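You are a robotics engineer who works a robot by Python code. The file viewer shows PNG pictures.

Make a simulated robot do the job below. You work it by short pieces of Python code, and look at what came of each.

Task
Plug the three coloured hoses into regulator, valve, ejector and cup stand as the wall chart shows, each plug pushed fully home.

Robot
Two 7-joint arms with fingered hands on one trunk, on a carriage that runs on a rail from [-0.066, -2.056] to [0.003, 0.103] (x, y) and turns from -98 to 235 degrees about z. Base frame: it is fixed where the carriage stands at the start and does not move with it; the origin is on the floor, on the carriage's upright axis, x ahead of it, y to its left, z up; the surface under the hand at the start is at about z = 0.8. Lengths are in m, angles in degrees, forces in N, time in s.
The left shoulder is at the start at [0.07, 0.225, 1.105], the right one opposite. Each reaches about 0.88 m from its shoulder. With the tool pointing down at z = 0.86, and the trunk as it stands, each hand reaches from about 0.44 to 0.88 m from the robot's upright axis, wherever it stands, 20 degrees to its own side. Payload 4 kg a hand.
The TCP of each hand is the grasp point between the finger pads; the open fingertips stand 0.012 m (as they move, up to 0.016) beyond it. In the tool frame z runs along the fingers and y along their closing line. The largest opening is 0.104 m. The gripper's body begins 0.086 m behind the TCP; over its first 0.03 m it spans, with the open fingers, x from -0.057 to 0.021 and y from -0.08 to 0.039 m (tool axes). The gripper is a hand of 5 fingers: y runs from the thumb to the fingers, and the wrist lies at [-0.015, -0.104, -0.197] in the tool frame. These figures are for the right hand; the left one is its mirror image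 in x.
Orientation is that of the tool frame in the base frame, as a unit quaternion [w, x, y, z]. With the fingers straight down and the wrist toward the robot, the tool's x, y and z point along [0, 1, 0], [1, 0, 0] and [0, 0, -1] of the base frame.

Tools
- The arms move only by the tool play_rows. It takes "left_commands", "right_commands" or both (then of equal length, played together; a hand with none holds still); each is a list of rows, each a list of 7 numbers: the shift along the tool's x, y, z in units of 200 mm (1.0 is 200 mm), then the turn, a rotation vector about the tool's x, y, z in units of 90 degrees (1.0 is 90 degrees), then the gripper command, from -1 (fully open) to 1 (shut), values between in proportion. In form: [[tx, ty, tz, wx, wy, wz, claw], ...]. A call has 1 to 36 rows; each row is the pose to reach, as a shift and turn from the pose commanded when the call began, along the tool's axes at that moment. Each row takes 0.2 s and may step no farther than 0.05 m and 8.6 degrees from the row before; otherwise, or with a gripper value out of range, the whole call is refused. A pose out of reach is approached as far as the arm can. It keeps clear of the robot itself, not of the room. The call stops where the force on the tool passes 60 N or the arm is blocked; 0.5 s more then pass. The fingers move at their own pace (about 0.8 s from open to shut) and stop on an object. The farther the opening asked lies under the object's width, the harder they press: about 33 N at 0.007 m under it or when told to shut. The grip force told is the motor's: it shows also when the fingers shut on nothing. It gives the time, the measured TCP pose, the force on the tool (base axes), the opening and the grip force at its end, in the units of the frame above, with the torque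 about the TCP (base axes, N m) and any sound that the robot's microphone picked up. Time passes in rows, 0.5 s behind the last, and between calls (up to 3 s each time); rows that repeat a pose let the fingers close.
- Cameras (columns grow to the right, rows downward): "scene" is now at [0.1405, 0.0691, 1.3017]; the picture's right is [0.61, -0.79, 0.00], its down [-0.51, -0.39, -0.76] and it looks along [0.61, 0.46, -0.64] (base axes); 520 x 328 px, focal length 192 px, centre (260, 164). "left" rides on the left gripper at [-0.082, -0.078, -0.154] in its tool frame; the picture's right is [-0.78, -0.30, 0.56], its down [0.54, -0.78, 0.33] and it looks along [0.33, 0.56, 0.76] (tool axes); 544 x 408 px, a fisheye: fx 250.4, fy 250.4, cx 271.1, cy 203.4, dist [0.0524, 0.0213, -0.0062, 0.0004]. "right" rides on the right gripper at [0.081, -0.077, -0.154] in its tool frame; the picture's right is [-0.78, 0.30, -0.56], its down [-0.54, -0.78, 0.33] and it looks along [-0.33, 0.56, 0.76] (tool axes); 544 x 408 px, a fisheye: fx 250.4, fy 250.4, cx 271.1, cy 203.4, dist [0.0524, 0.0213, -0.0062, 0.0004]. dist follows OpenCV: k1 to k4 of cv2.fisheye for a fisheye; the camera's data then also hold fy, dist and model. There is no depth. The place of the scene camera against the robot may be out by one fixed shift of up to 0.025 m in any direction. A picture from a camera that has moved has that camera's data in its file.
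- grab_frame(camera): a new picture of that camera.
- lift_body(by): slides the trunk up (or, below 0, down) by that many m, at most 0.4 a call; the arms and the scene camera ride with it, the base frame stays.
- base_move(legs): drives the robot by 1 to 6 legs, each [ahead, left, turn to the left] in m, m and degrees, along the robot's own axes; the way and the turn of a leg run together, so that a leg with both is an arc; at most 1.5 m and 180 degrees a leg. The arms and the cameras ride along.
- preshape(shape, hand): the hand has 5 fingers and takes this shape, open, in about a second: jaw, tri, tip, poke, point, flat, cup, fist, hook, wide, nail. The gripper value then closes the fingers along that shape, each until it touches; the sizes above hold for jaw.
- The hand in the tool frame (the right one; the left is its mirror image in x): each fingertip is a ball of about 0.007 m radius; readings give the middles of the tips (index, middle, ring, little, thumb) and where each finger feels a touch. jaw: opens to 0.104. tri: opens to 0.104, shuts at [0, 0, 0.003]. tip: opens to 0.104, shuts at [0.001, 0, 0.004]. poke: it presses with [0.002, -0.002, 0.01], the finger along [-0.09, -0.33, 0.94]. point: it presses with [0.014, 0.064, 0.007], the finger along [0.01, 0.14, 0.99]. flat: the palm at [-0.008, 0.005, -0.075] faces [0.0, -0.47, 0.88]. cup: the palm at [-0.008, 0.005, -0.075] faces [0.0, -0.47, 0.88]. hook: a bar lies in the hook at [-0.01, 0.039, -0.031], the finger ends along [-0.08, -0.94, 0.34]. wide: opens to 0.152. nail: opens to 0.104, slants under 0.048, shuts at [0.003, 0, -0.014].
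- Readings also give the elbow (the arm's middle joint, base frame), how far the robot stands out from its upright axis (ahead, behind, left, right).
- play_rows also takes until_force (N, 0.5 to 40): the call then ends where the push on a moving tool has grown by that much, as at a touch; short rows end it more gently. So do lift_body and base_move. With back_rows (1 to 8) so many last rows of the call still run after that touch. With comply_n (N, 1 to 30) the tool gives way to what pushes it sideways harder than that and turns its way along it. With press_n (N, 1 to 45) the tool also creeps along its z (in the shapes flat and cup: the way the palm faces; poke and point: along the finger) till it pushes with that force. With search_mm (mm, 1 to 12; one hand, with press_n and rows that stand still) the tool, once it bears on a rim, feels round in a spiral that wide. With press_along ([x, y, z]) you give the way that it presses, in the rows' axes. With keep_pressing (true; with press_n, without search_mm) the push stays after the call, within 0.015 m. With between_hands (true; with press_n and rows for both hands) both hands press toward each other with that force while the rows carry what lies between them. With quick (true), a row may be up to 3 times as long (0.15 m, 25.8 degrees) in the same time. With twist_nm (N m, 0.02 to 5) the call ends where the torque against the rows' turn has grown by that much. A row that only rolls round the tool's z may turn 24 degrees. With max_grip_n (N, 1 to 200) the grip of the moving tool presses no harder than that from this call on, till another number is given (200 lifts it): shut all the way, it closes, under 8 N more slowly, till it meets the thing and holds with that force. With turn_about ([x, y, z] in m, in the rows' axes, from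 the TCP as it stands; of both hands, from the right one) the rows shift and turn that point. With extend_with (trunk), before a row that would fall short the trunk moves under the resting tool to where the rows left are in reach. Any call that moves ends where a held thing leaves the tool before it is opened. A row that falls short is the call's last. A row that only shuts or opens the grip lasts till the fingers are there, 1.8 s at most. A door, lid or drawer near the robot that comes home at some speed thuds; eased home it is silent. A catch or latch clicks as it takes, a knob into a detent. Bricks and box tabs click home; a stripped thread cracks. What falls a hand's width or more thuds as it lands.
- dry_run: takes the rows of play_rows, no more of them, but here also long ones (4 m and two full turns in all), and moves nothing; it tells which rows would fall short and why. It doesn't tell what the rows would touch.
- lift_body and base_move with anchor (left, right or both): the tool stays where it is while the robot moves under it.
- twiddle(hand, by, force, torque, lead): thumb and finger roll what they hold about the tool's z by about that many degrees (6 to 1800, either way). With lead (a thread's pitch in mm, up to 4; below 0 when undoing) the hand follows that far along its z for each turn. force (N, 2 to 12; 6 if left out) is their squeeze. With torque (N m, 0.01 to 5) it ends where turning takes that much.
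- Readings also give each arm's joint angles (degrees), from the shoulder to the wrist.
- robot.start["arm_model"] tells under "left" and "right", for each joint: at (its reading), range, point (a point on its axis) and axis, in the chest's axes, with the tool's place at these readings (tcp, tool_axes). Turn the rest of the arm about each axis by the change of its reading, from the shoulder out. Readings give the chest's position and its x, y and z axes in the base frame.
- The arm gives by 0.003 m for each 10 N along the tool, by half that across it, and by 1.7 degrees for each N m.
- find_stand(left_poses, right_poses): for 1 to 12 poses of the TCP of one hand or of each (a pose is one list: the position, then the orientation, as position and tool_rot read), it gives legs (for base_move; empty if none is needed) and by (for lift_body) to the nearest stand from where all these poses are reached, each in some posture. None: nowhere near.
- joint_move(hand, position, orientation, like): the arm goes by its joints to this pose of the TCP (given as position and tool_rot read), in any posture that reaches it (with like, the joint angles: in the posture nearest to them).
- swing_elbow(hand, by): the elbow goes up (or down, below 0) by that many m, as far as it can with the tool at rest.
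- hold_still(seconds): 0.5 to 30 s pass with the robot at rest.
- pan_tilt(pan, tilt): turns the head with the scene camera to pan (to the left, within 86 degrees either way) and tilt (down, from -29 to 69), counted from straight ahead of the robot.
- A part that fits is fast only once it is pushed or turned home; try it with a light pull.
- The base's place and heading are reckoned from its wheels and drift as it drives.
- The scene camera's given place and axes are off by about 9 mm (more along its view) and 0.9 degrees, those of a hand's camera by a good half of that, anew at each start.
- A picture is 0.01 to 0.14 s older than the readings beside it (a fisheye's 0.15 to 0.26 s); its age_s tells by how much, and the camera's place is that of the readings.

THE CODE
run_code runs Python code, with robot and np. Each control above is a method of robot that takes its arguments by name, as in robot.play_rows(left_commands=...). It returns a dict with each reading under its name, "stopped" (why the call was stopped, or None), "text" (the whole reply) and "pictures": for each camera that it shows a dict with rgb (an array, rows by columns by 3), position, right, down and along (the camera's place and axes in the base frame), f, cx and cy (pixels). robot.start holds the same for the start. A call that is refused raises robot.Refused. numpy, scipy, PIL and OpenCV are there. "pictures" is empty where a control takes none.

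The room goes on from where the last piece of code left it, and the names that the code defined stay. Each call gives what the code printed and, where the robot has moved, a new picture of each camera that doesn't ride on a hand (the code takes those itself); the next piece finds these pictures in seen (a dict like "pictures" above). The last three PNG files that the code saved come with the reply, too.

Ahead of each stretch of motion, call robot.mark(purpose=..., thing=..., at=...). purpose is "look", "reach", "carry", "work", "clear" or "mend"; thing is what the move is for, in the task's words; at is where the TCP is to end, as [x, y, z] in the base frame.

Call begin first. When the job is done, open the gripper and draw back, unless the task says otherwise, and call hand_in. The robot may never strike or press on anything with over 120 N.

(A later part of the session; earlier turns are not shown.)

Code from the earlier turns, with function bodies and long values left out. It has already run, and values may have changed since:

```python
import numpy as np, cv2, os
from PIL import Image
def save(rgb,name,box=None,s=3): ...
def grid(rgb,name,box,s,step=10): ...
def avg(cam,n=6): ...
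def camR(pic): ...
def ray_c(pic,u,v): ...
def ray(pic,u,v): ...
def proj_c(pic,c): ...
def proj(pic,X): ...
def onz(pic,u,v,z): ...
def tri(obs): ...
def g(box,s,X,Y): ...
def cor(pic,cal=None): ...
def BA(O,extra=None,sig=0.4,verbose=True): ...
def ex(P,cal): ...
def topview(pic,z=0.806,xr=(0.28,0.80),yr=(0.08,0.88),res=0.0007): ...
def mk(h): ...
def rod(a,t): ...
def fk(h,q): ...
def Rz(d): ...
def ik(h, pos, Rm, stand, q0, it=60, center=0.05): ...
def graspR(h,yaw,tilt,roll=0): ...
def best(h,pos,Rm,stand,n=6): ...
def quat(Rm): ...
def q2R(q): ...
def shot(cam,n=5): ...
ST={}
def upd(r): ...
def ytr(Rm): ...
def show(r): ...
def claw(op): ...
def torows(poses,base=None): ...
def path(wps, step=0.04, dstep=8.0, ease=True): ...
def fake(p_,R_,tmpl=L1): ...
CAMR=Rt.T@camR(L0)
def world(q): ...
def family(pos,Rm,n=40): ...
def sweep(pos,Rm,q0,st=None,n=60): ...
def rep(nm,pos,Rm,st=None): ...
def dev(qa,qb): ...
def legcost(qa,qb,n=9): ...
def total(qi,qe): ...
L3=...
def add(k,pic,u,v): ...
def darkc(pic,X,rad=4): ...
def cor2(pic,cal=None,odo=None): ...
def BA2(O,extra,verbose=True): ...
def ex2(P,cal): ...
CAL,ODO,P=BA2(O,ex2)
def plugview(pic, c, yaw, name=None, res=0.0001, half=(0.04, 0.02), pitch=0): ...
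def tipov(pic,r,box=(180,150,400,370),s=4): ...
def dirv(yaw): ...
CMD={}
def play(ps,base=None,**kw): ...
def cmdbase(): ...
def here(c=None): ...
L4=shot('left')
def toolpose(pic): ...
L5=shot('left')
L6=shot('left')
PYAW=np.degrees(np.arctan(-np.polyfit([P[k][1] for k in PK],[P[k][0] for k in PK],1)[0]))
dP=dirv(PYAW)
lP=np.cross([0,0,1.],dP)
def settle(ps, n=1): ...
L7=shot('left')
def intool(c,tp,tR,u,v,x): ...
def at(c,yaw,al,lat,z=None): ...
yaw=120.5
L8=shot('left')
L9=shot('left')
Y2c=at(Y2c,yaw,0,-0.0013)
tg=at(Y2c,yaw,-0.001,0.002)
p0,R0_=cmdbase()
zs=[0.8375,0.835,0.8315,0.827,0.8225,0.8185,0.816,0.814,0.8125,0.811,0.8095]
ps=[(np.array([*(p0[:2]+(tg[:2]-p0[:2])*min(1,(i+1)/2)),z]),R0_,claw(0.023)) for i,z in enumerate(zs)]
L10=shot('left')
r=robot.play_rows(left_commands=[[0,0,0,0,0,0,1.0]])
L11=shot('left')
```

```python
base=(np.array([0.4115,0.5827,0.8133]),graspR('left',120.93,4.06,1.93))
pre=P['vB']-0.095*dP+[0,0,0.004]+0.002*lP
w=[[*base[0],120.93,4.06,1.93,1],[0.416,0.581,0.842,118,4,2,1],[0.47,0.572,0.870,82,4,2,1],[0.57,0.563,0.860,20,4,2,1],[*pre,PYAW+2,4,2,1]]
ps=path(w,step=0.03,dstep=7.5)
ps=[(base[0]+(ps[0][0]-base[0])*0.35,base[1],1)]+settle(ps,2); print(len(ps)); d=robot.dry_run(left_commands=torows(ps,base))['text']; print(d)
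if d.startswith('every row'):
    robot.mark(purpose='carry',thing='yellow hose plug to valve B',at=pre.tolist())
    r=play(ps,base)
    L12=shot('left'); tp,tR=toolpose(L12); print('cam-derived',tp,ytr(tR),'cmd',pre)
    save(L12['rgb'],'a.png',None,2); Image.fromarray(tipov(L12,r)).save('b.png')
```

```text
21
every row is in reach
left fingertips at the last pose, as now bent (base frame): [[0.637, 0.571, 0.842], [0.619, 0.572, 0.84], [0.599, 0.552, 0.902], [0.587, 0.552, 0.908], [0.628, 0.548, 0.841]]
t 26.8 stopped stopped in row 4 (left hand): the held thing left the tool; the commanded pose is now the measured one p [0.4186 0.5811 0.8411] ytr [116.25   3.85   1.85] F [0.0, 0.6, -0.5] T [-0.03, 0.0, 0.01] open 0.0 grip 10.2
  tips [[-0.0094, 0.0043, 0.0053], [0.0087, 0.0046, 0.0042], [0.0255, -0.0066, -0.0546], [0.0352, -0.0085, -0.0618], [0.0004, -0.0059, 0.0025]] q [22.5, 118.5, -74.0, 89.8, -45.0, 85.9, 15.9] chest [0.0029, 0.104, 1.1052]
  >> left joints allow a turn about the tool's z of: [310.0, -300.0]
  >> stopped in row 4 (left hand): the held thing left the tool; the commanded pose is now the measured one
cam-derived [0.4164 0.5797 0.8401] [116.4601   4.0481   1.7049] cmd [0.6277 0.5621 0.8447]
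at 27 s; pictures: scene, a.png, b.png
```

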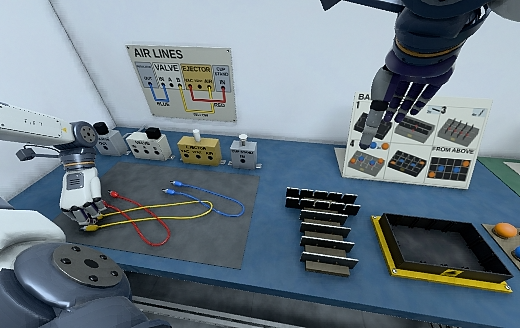

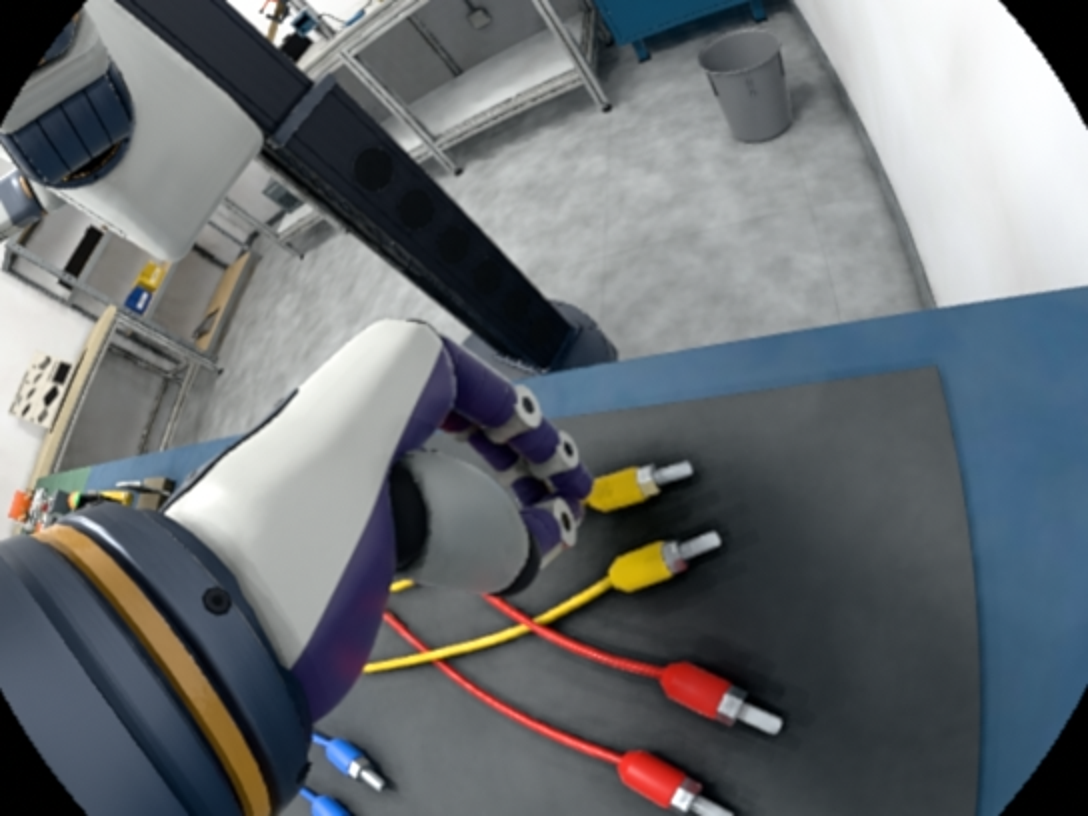

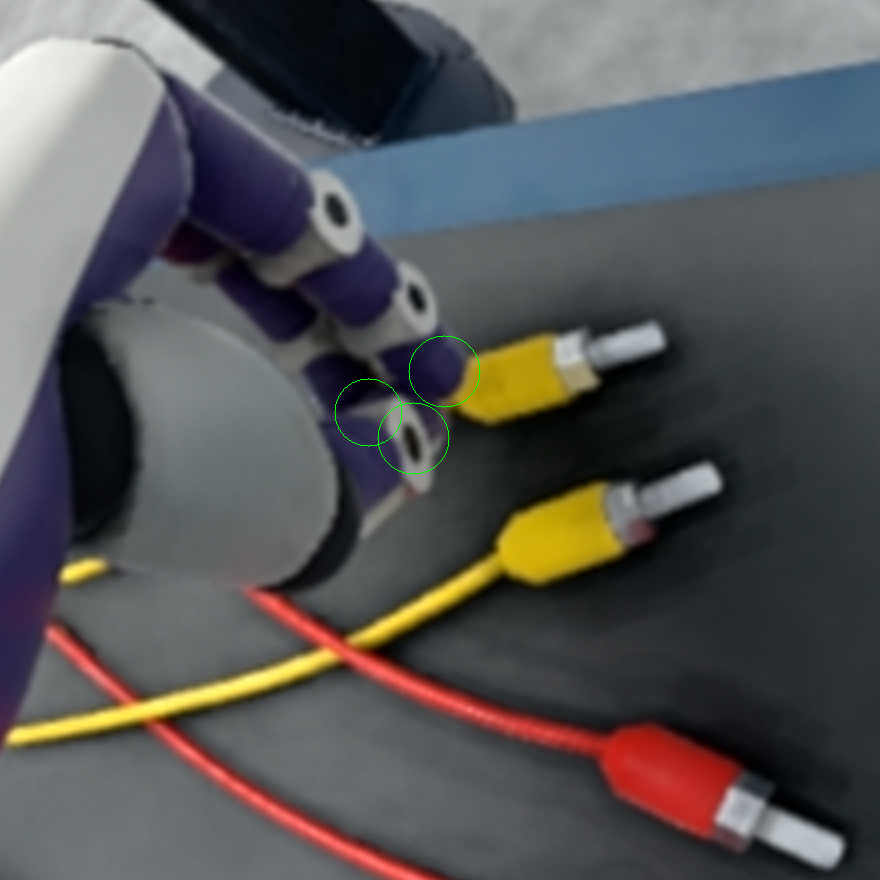

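```python
robot.mark(purpose='mend',thing='yellow hose plug',at=[0.41,0.59,0.81])
r=upd(robot.preshape(shape='nail',hand='left')); show(r); CMD.update(c=-1,ok=False)
L13=shot('left'); print(toolpose(L13)[0])
Image.fromarray(tipov(L13,r)).save('a.png'); Image.fromarray(plugview(L13,[0.415,0.59,0.8105],108,half=(0.05,0.045))).save('b.png')
```

```text
t 27.7 stopped None p [0.42   0.5797 0.8413] ytr [116.4    4.     1.81] F [0.6, -0.5, -0.3] T [0.04, 0.02, 0.03] open 0.0951 grip 0.0
  tips [[-0.0028, 0.054, 0.0043], [0.0091, -0.0038, -0.0466], [0.024, -0.007, -0.0558], [0.0352, -0.0085, -0.0618], [-0.0001, -0.057, 0.0025]] q [22.4, 118.3, -74.0, 89.7, -45.0, 85.9, 16.0] chest [0.003, 0.1022, 1.1044]
[0.4172 0.5804 0.8402]
at 28 s; pictures: scene, a.png, b.png
```

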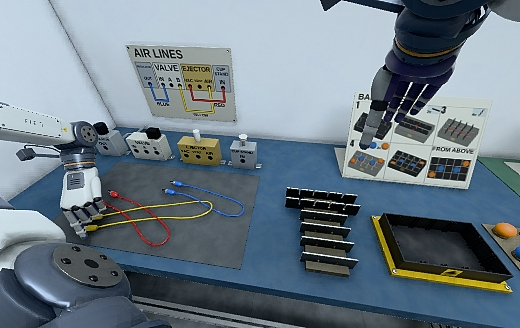

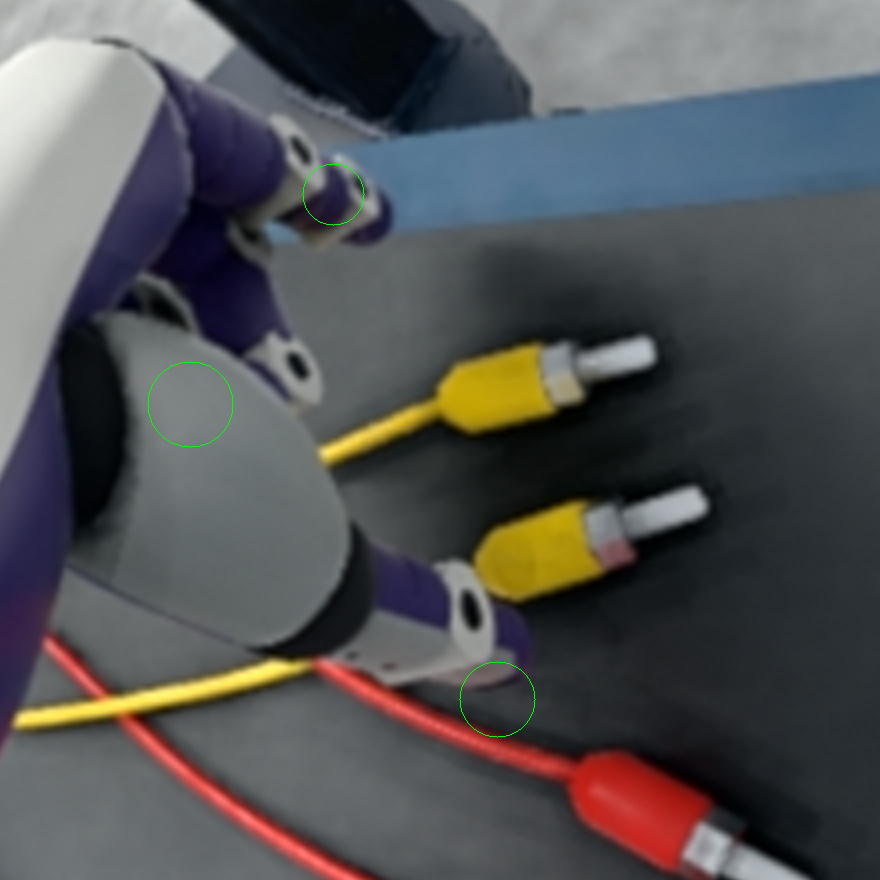

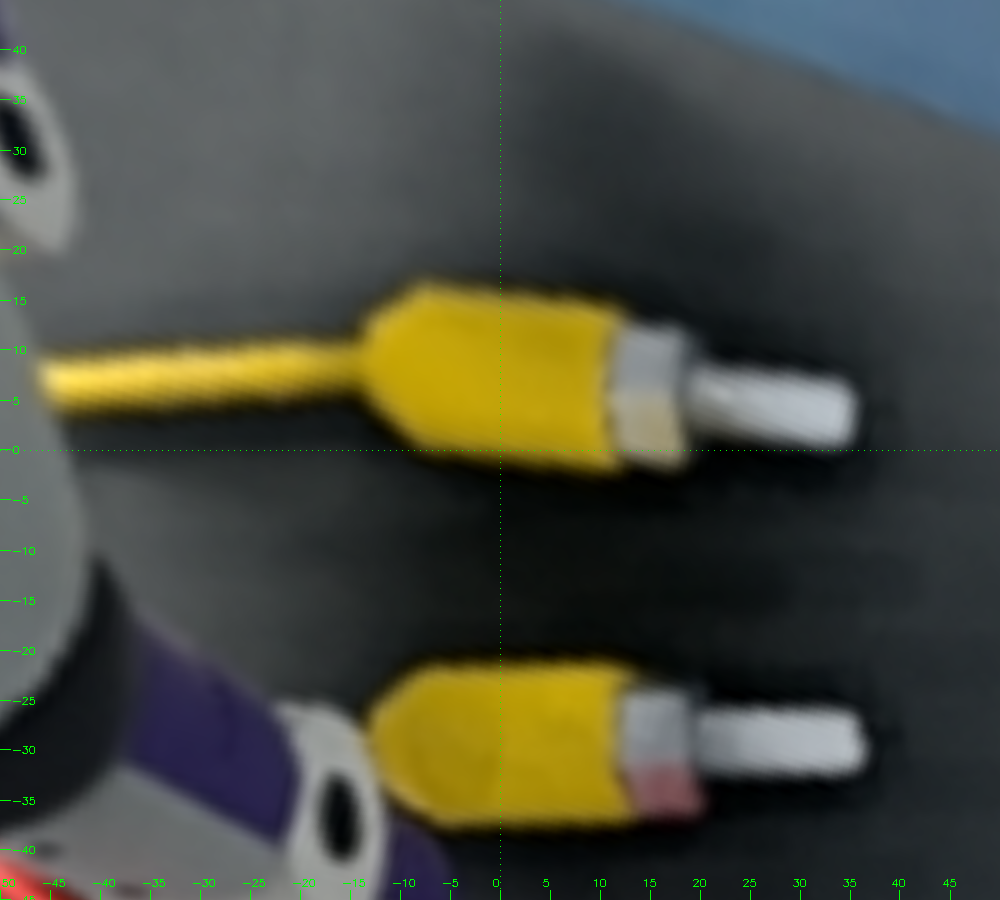

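```python
Y2c=at([0.415,0.59,0.8105],108,0.0003,0.0075); yaw=102.0
tg=at(Y2c,yaw,0.002,0.001,0.832)
base=(np.array([0.4193,0.5804,0.8412]),graspR('left',116.4,4.0,1.8))
ps=path([[*base[0],116.4,4,1.8,0],[*tg,yaw,0,0,0]],step=0.008,dstep=5)
ps=settle([(p_,R_,claw(0.026)) for p_,R_,c in ps],2); print(len(ps),robot.dry_run(left_commands=torows(ps,base))['text'])
r=play(ps,base)
L14=shot('left'); print(toolpose(L14)[0],'cmd',tg)
Image.fromarray(tipov(L14,r)).save('a.png'); Image.fromarray(plugview(L14,Y2c,yaw,half=(0.05,0.045))).save('b.png')
```

```text
6 every row is in reach
left fingertips at the last pose, as now bent (base frame): [[0.351, 0.579, 0.828], [0.412, 0.581, 0.878], [0.418, 0.566, 0.887], [0.421, 0.556, 0.894], [0.463, 0.601, 0.83]]
t 29.5 stopped None p [0.4062 0.5885 0.8323] ytr [101.93   0.25   0.06] F [-0.1, -0.7, 0.0] T [-0.02, 0.0, 0.01] open 0.0279 grip 6.5
  tips [[-0.0026, 0.0194, -0.0135], [0.0095, -0.0038, -0.0476], [0.0255, -0.0071, -0.0558], [0.0352, -0.0085, -0.0618], [-0.0016, -0.0217, -0.0148]] q [23.8, 120.2, -76.8, 94.2, -51.3, 81.9, 3.9] chest [0.003, 0.1022, 1.1044]
  >> left joints allow a turn about the tool's z of: [290.0, -320.0]
[0.4052 0.5872 0.831 ] cmd [0.4064 0.5897 0.832 ]
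at 29 s; pictures: scene, a.png, b.png
```

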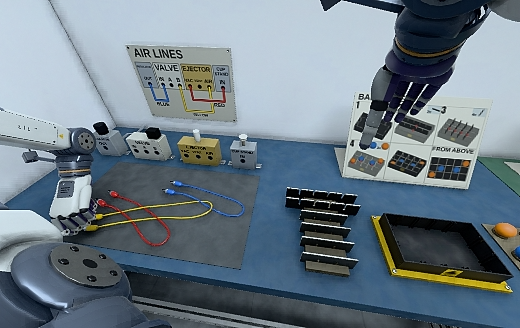

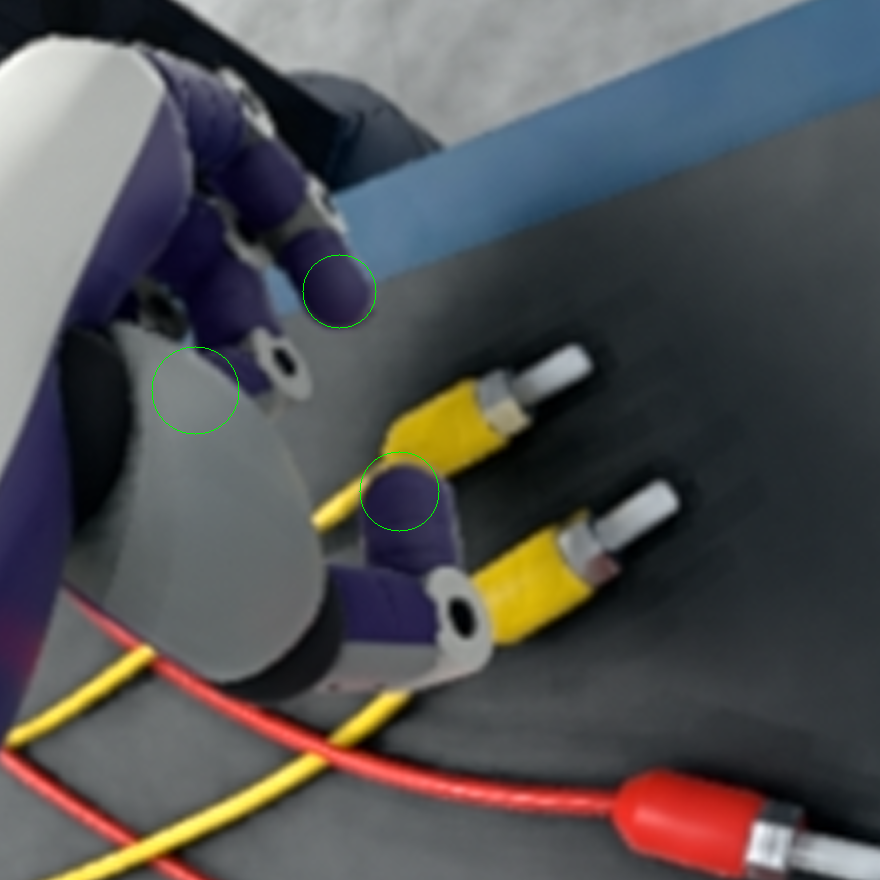

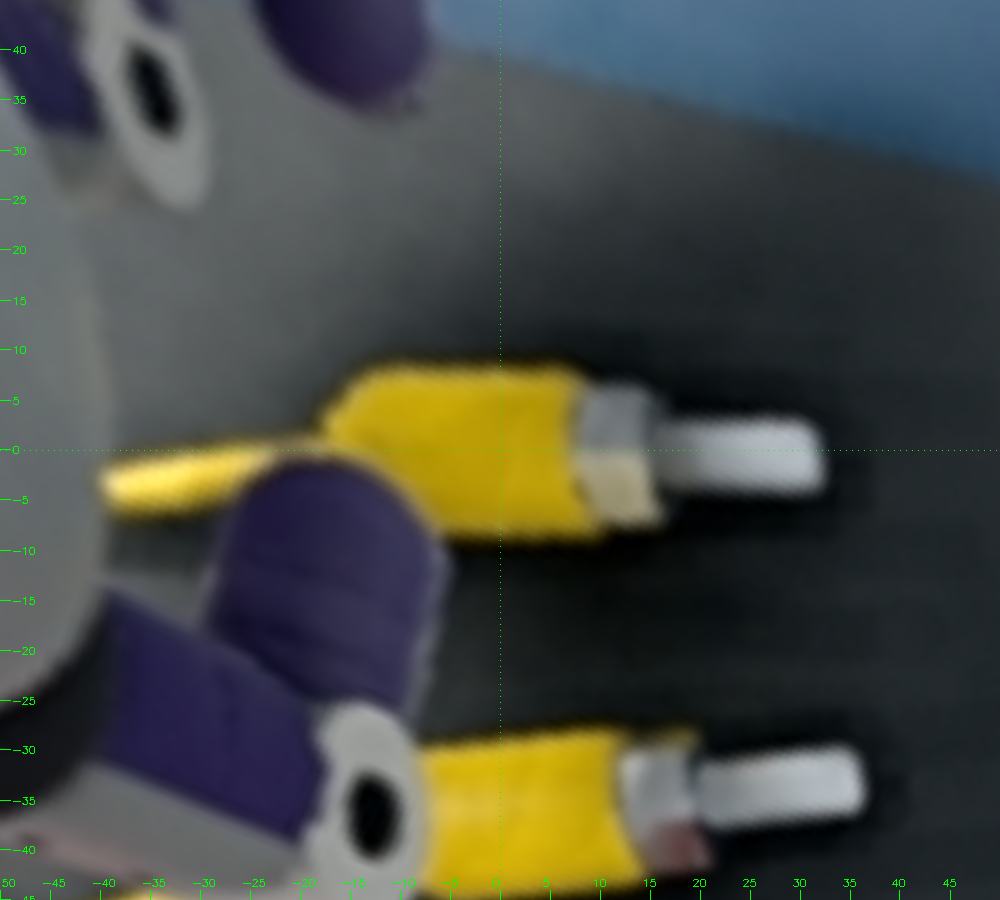

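```python
# fixed hand-eye: camera pose in the tool frame
offs=[]
for pic,pos in ((L3,(0.4024,0.5808,0.8906)),(L4,(0.4027,0.5836,0.8387)),(L5,(0.4039,0.5862,0.8163)),(L6,(0.4043,0.5853,0.8159)),(L7,(0.4159,0.5821,0.847)),(L8,(0.4108,0.5814,0.8327)),(L9,(0.4092,0.581,0.8411)),(L10,(0.412,0.5829,0.8137)),(L11,(0.4123,0.5837,0.8155)),(L12,(0.4186,0.5811,0.8411)),(L13,(0.42,0.5797,0.8413)),(L14,(0.4062,0.5885,0.8323))):
    tR=toolpose(pic)[1]; offs.append(tR.T@(pic['position']-pos))
offs=np.array(offs); print(offs.mean(0),offs.std(0))
HEP=offs.mean(0)
def picat(pic,p_,R_):
    q=dict(pic); q['position']=np.array(p_)+R_@HEP; q['right'],q['down'],q['along']=(R_@CAMR).T; return q
def tpic(pic): return cor2(picat(pic,np.zeros(3),np.eye(3)))
ct=tpic(L14)
def intool2(u,v,x):
    o,d=ray(ct,u,v); return o+d*(x-o[0])/d[0]
for nm,(X,Y),xs in (('thIP',(462,617),(-0.009,-0.011,-0.013)),('idxDIP',(322,205),(-0.008,-0.01,-0.012)),('midDIP',(283,362),(0.0,0.002,0.004)),('thTip',(405,503),(-0.001,0,)),('idxTip',(337,290),(-0.002,-0.003))):
    print(nm,[intool2(180+X/4-.5,150+Y/4-.5,x) for x in xs])
S14=shot('scene'); grid(S14['rgb'],'b.png',(40,160,140,250),10); grid(L14['rgb'],'a.png',(215,160,335,335),7)
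```

```text
[-0.0822 -0.077  -0.1529] [0.0009 0.0008 0.0009]
thIP [array([-0.009 , -0.0467, -0.0205]), array([-0.011 , -0.0475, -0.0245]), array([-0.013 , -0.0484, -0.0285])]
idxDIP [array([-0.008 ,  0.0365, -0.0163]), array([-0.01  ,  0.0333, -0.0204]), array([-0.012 ,  0.0301, -0.0244])]
midDIP [array([ 0.    ,  0.0009, -0.0333]), array([ 0.002 ,  0.0029, -0.0301]), array([ 0.004 ,  0.0049, -0.0269])]
thTip [array([-0.001 , -0.0223, -0.0104]), array([ 0.    , -0.0217, -0.0085])]
idxTip [array([-0.002 ,  0.0221, -0.0103]), array([-0.003 ,  0.0208, -0.0123])]
at 29 s; pictures: b.png, a.png
```

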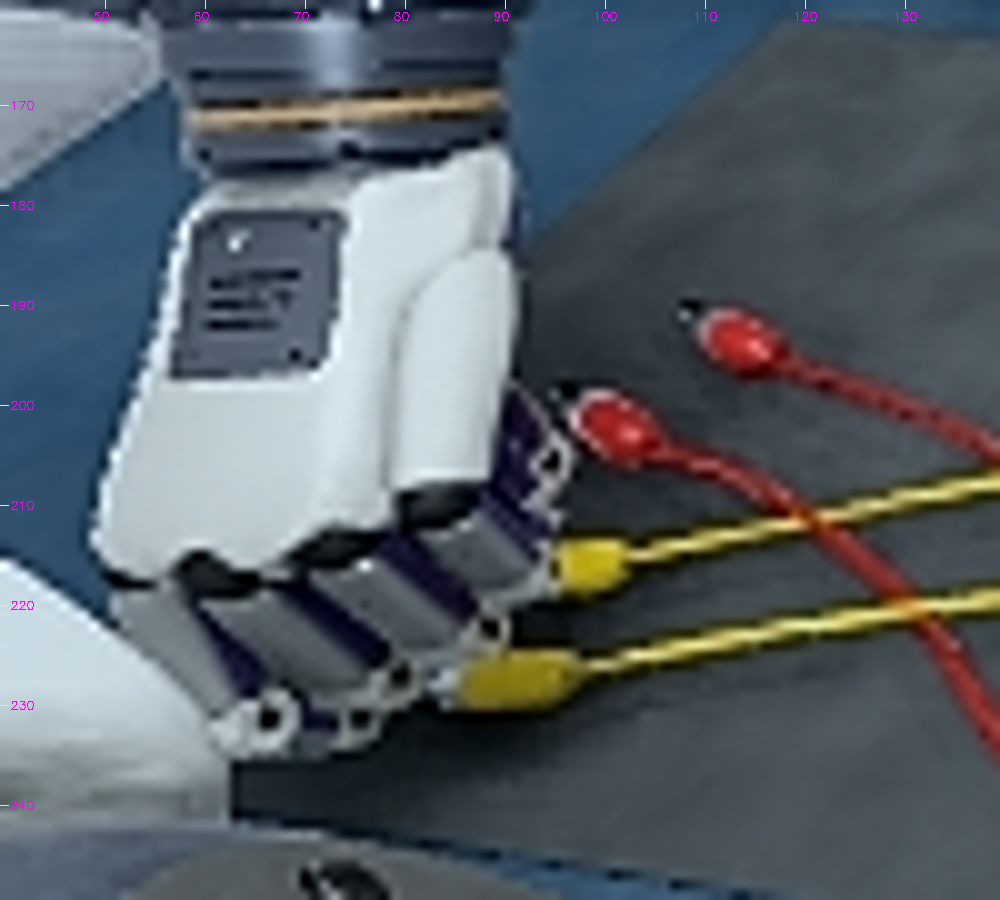

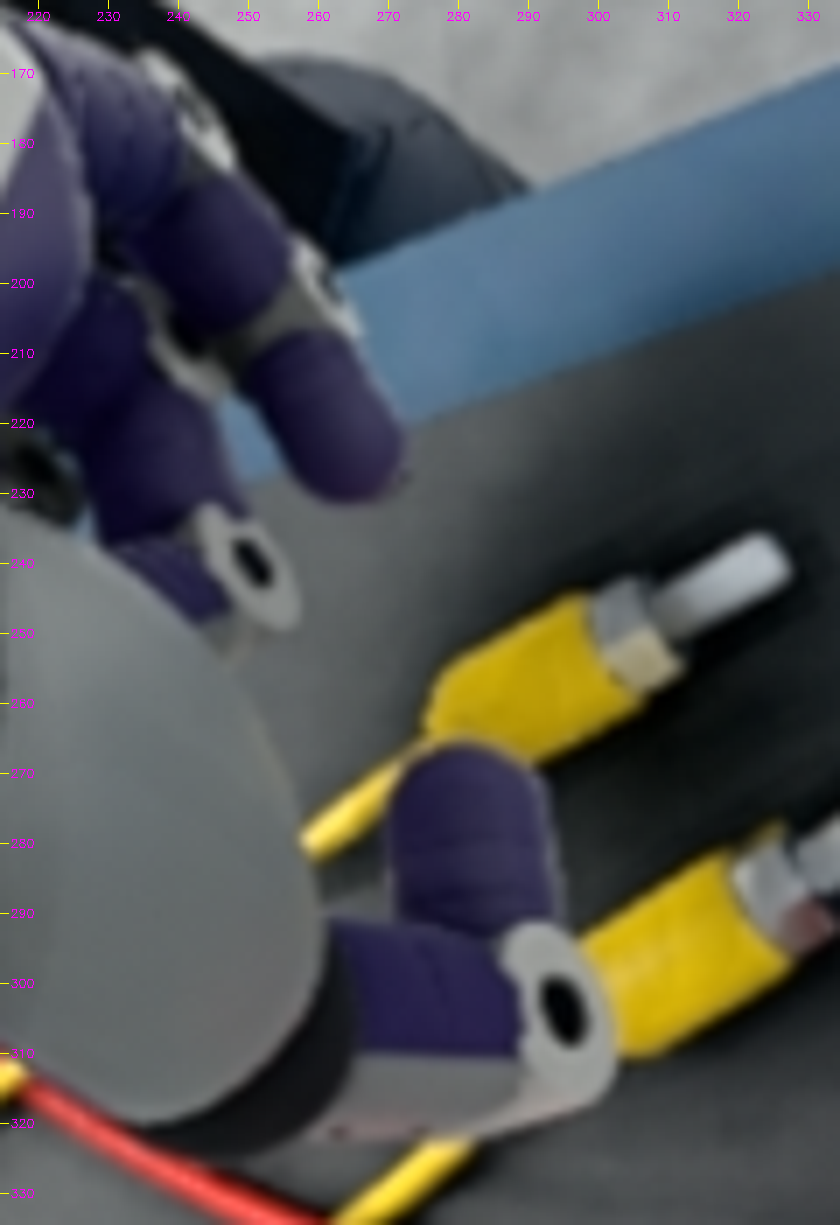

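```python
p0,R0_=cmdbase()
V=picat(L14,p0,R0_); Image.fromarray(plugview(V,Y2c,yaw,half=(0.05,0.045))).save('c.png')
ZM=0.802
def zt(h): return ZM-0.007+h
c0=at(Y2c,yaw,-0.0015,0)
w=[[*p0,yaw,0,0,claw(0.026)],[*at(c0,yaw,-0.004,0.006,zt(0.018)),yaw,0,0,claw(0.0225)],[*at(c0,yaw,-0.004,0.0115,zt(0.009)),yaw+1,0,0,claw(0.0225)],[*at(c0,yaw,-0.0045,0.018,zt(0.0055)),yaw+3,0,0,claw(0.0225)],[*at(c0,yaw,-0.005,0.024,zt(0.0035)),yaw+5,0,0,claw(0.0225)]]
ps=settle([(p_,R_,claw(0.0225)) for p_,R_,c in path(w,step=0.005)],1); print(len(ps))
r=play(ps,cmdbase(),until_force=3)
L15=shot('left'); print(toolpose(L15)[0],'cmd',CMD['p'])
Image.fromarray(tipov(L15,r)).save('a.png'); Image.fromarray(plugview(picat(L15,*cmdbase()),at(cmdbase()[0],0,0,0,0.81),ytr(cmdbase()[1])[0],half=(0.05,0.06))).save('b.png')
```

```text
12
t 31.7 stopped stopped in row 8 (left hand): the force on the tool changed by as much as was asked; the commanded pose now lies on the row's line, as far along as the tool got p [0.3992 0.5801 0.8071] ytr [102.59   0.34   0.13] F [1.9, 0.0, 2.0] T [0.05, -0.04, 0.01] open 0.0224 grip 0.0
  tips [[-0.0032, 0.0189, -0.014], [0.0089, -0.004, -0.048], [0.0255, -0.0071, -0.0558], [0.0352, -0.0085, -0.0618], [-0.0021, -0.019, -0.0154]] q [23.3, 118.3, -78.4, 95.8, -51.7, 77.9, 5.9] chest [0.0031, 0.1018, 1.1044]
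  >> left_touch: [-, -, -, -, [0.0009, -0.0129, -0.0066]]
  >> left joints allow a turn about the tool's z of: [290.0, -180.0]
  >> stopped in row 8 (left hand): the force on the tool changed by as much as was asked; the commanded pose now lies on the row's line, as far along as the tool got
[0.3987 0.5803 0.8065] cmd [0.3857 0.5766 0.7985]
at 32 s; pictures: scene, c.png, a.png, b.png
```

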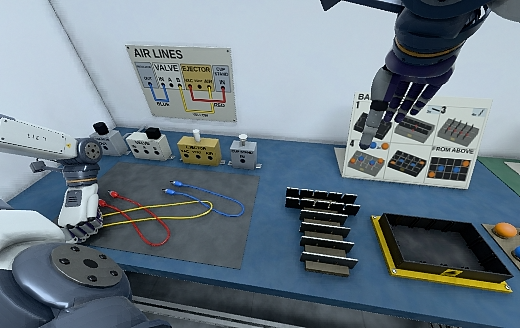

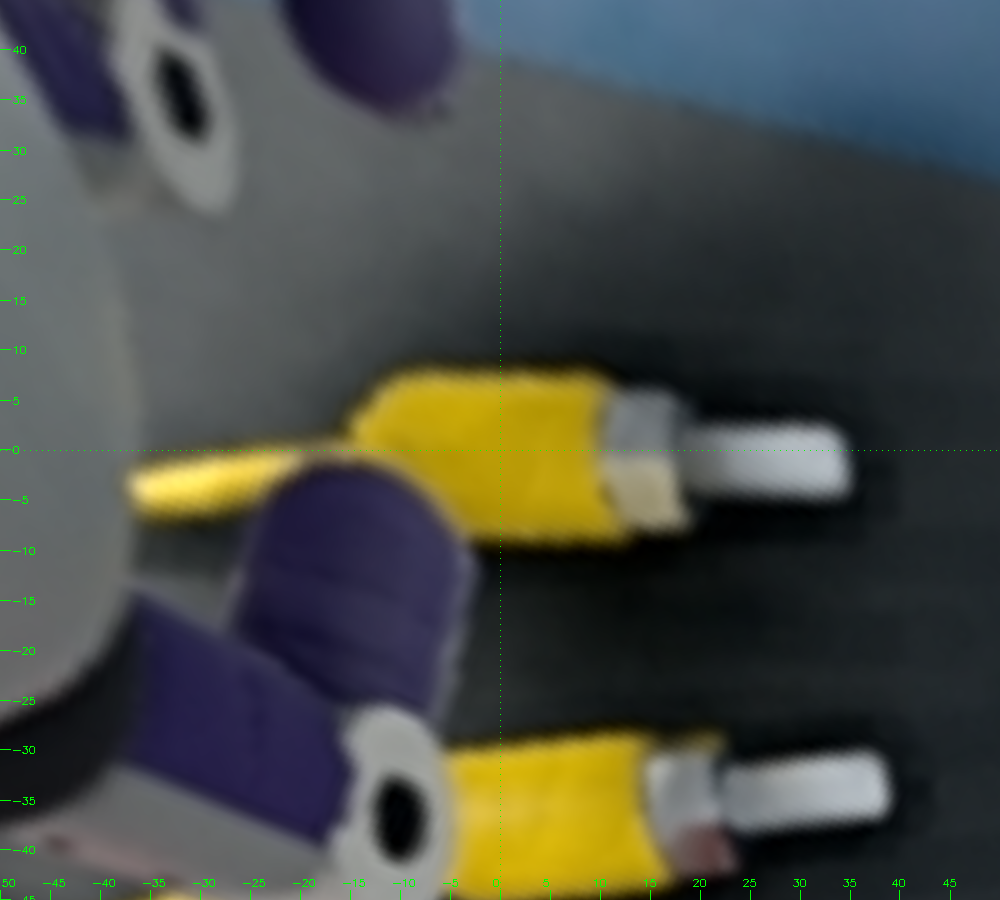

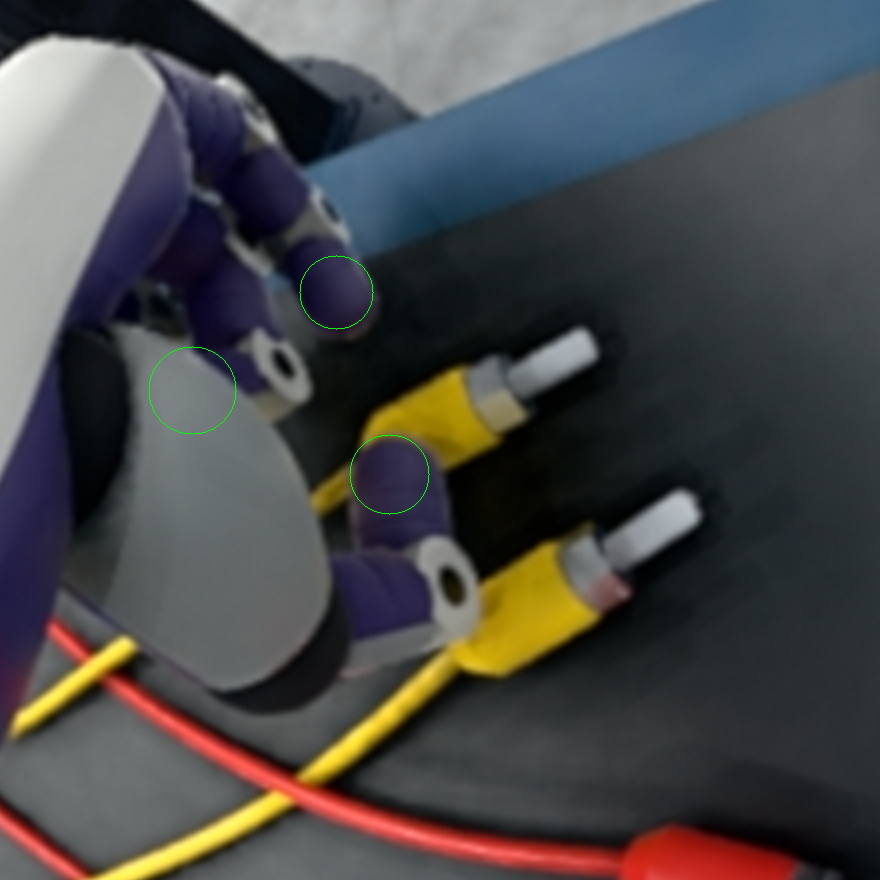

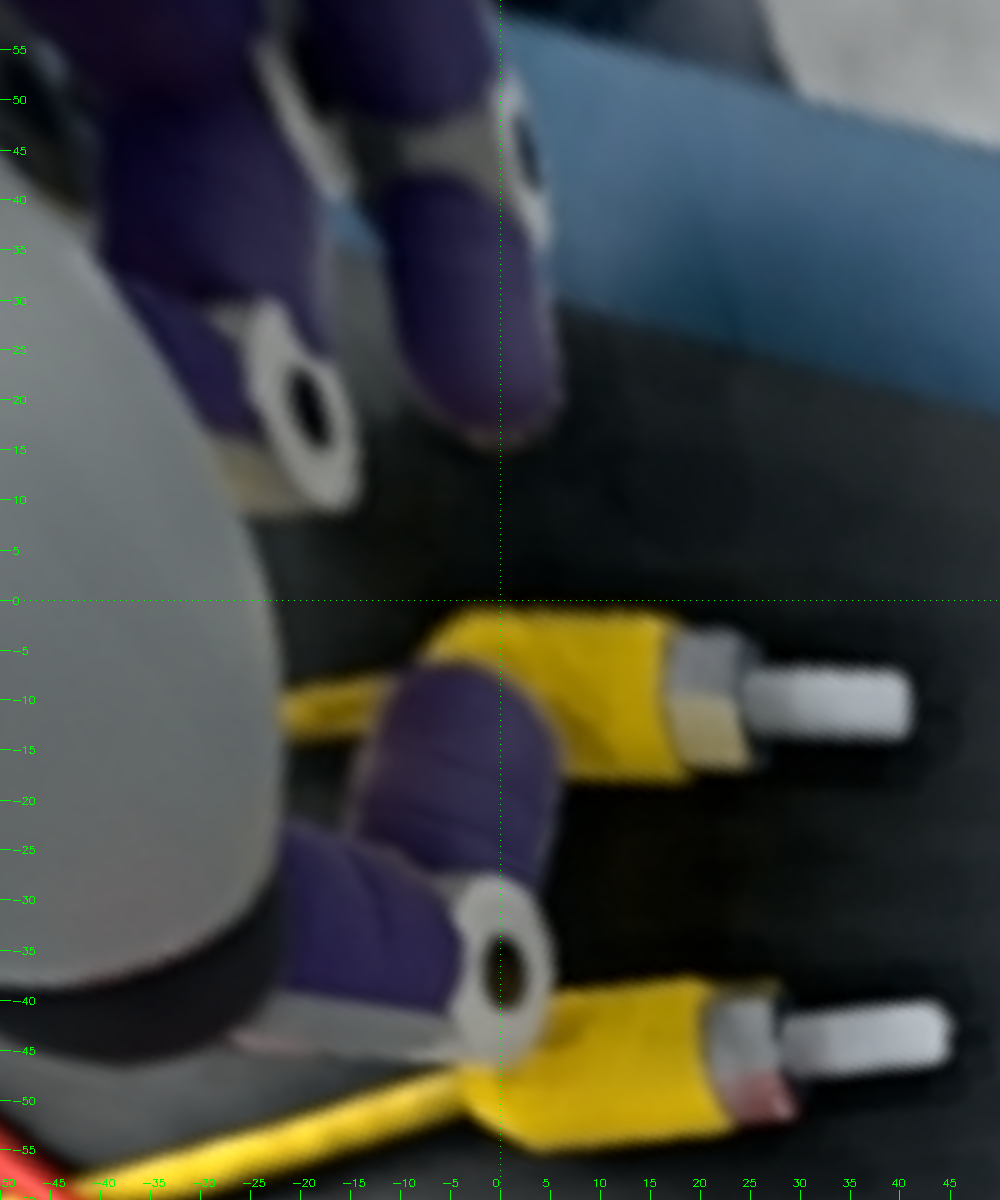

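```python
p0=np.array([0.3992,0.5805,0.8068]); R0_=graspR('left',102.6,0.2,0.1)
def rel(al,lat,dz,yw,op): return (at(p0,102.6,al,lat)+[0,0,dz],graspR('left',yw,0.2,0.1),claw(op))
ps=[rel(0.001,-0.003,-0.0015,102.6,.0225),rel(0.0015,-0.0035,-0.0045,102.6,.0225),rel(0.0015,0.0,-0.0055,103,.0225),rel(0.001,0.005,-0.0065,104,.0225),rel(0.0005,0.010,-0.0075,105,.0225),rel(0,0.014,-0.0085,106,.0225),rel(0,0.0155,-0.009,106.5,.0225),rel(0,0.0157,-0.009,106.5,.0225)]
r=play(ps,(p0,R0_),until_force=4)
L16=shot('left'); print(toolpose(L16)[0],'cmd',CMD['p'])
def handview(pic,z=0.809,half=(0.05,0.06)):
    p_,R_=cmdbase(); return plugview(picat(pic,p_,R_),at(p_,0,0,0,z),ytr(R_)[0],half=half)
Image.fromarray(tipov(L16,r)).save('a.png'); Image.fromarray(handview(L16)).save('b.png')
```

```text
t 33.1 stopped stopped in row 4 (left hand): the force on the tool changed by as much as was asked; the commanded pose now lies on the row's line, as far along as the tool got p [0.402  0.5821 0.8056] ytr [102.5    0.29  -0.36] F [-0.5, -0.2, 2.7] T [0.08, -0.11, -0.04] open 0.0228 grip 0.2
  tips [[-0.0032, 0.0189, -0.014], [0.0089, -0.004, -0.048], [0.0255, -0.0071, -0.0558], [0.0352, -0.0085, -0.0618], [-0.0025, -0.0194, -0.0153]] q [23.1, 117.7, -78.6, 94.9, -51.8, 77.6, 5.4] chest [0.0026, 0.1017, 1.1044]
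  >> left_touch: [-, -, -, -, [-0.0004, -0.0422, -0.0124]]
  >> left joints allow a turn about the tool's z of: [290.0, -320.0]
  >> stopped in row 4 (left hand): the force on the tool changed by as much as was asked; the commanded pose now lies on the row's line, as far along as the tool got
[0.3996 0.5827 0.8029] cmd [0.3839 0.5771 0.7978]
at 33 s; pictures: scene, a.png, b.png
```

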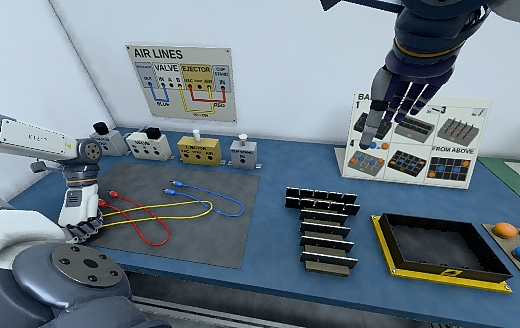

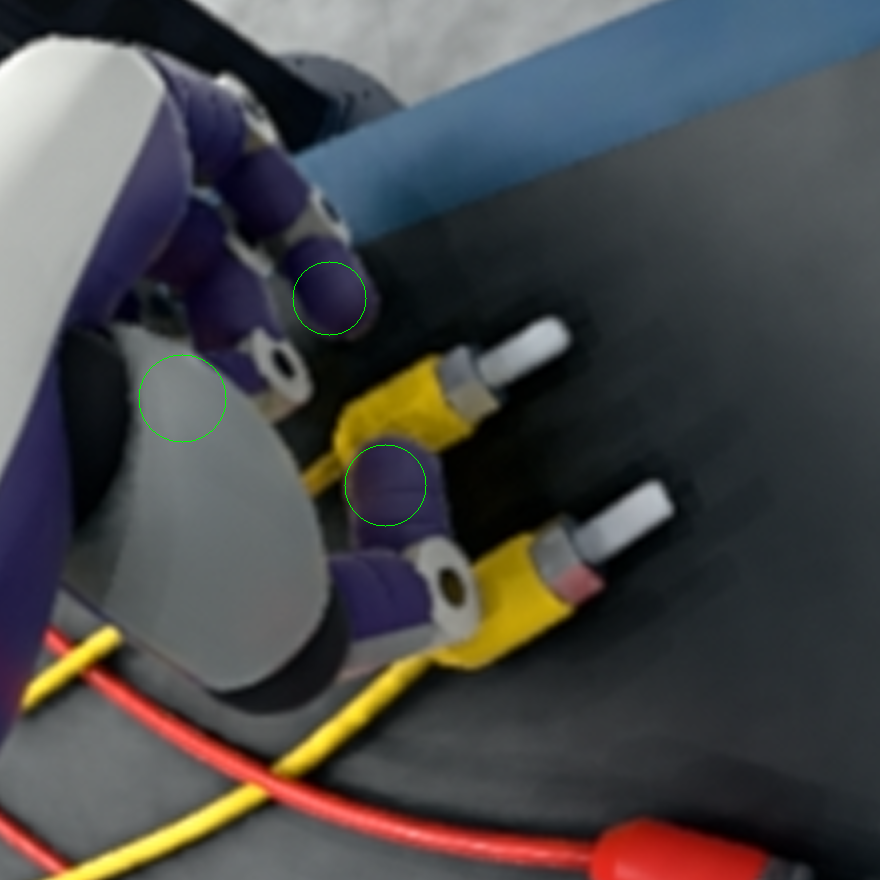

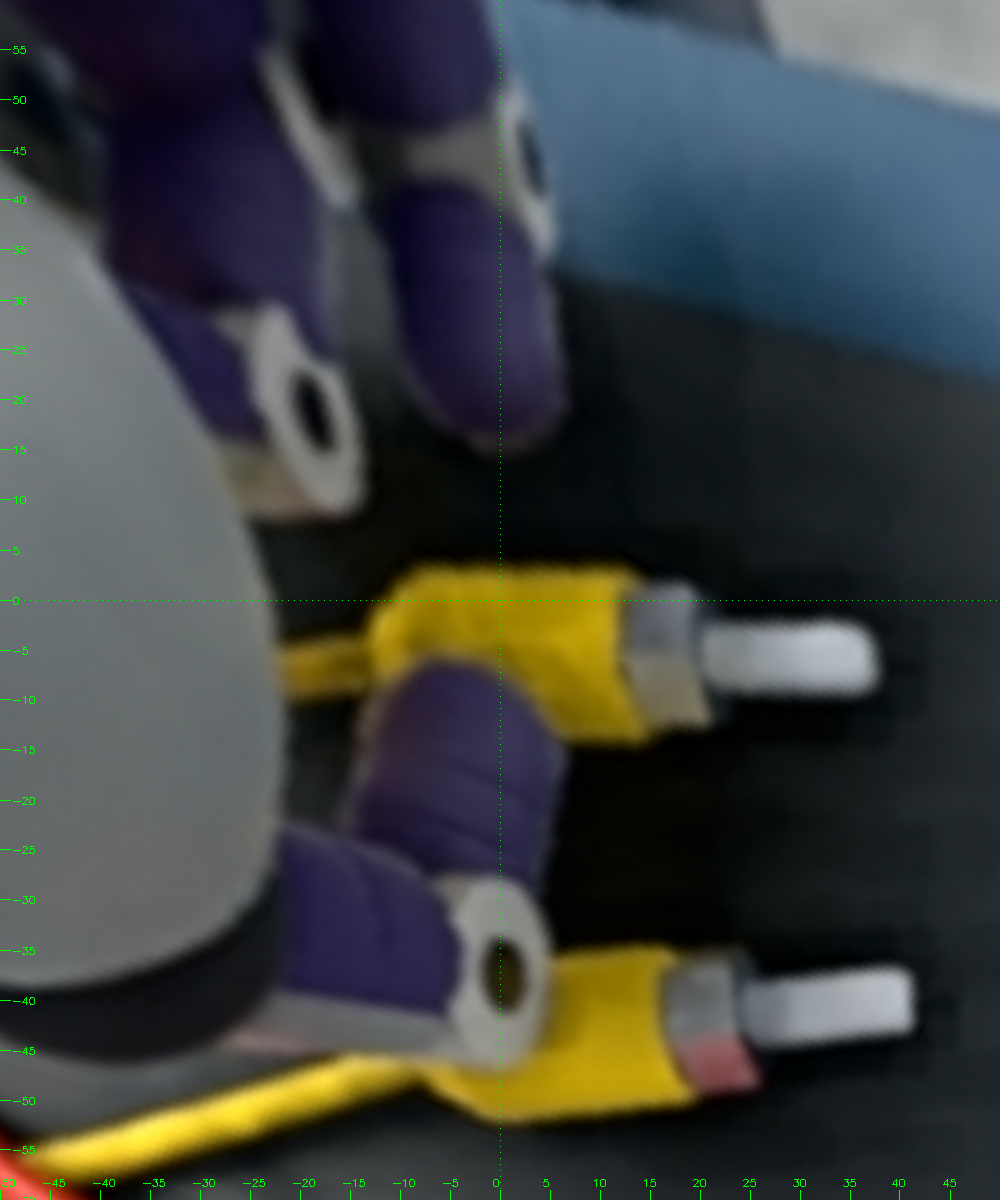

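```python
p0=np.array([0.4015,0.5825,0.8045]); R0_=graspR('left',102.6,0.2,0.0)
def rel(al,lat,dz,yw,op): return (at(p0,102.6,al,lat)+[0,0,dz],graspR('left',yw,0.2,0.0),claw(op))
ps=[rel(0,0.002,0.0012,102.6,.0225),rel(-0.0005,0.007,0.001,103,.0225),rel(-0.001,0.012,0.0,104,.0225),rel(-0.0015,0.0165,-0.002,105,.0225),rel(-0.002,0.019,-0.0045,106,.0225),rel(-0.002,0.0195,-0.006,106.5,.0225),rel(-0.002,0.0195,-0.0062,106.5,.0225)]
r=play(ps,(p0,R0_),until_force=6)
L17=shot('left'); print(toolpose(L17)[0],'cmd',CMD['p'])
Image.fromarray(tipov(L17,r)).save('a.png'); Image.fromarray(handview(L17,half=(0.05,0.07))).save('b.png')
```

```text
t 34.6 stopped None p [0.384  0.5768 0.7958] ytr [106.93   0.16  -0.02] F [0.2, 0.2, 0.1] T [0.01, 0.0, 0.0] open 0.0227 grip 0.1
  tips [[-0.0032, 0.0189, -0.014], [0.0089, -0.004, -0.048], [0.0255, -0.0071, -0.0558], [0.0352, -0.0085, -0.0618], [-0.0025, -0.0194, -0.0153]] q [23.6, 118.5, -82.1, 96.9, -48.9, 74.4, 7.1] chest [0.003, 0.1022, 1.1044]
  >> left_touch: [[-0.0061, 0.0137, -0.0071], -, -, -, -]
  >> left joints allow a turn about the tool's z of: [290.0, -170.0]
[0.3829 0.5757 0.795 ] cmd [0.3829 0.5763 0.7983]
at 35 s; pictures: scene, a.png, b.png
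```

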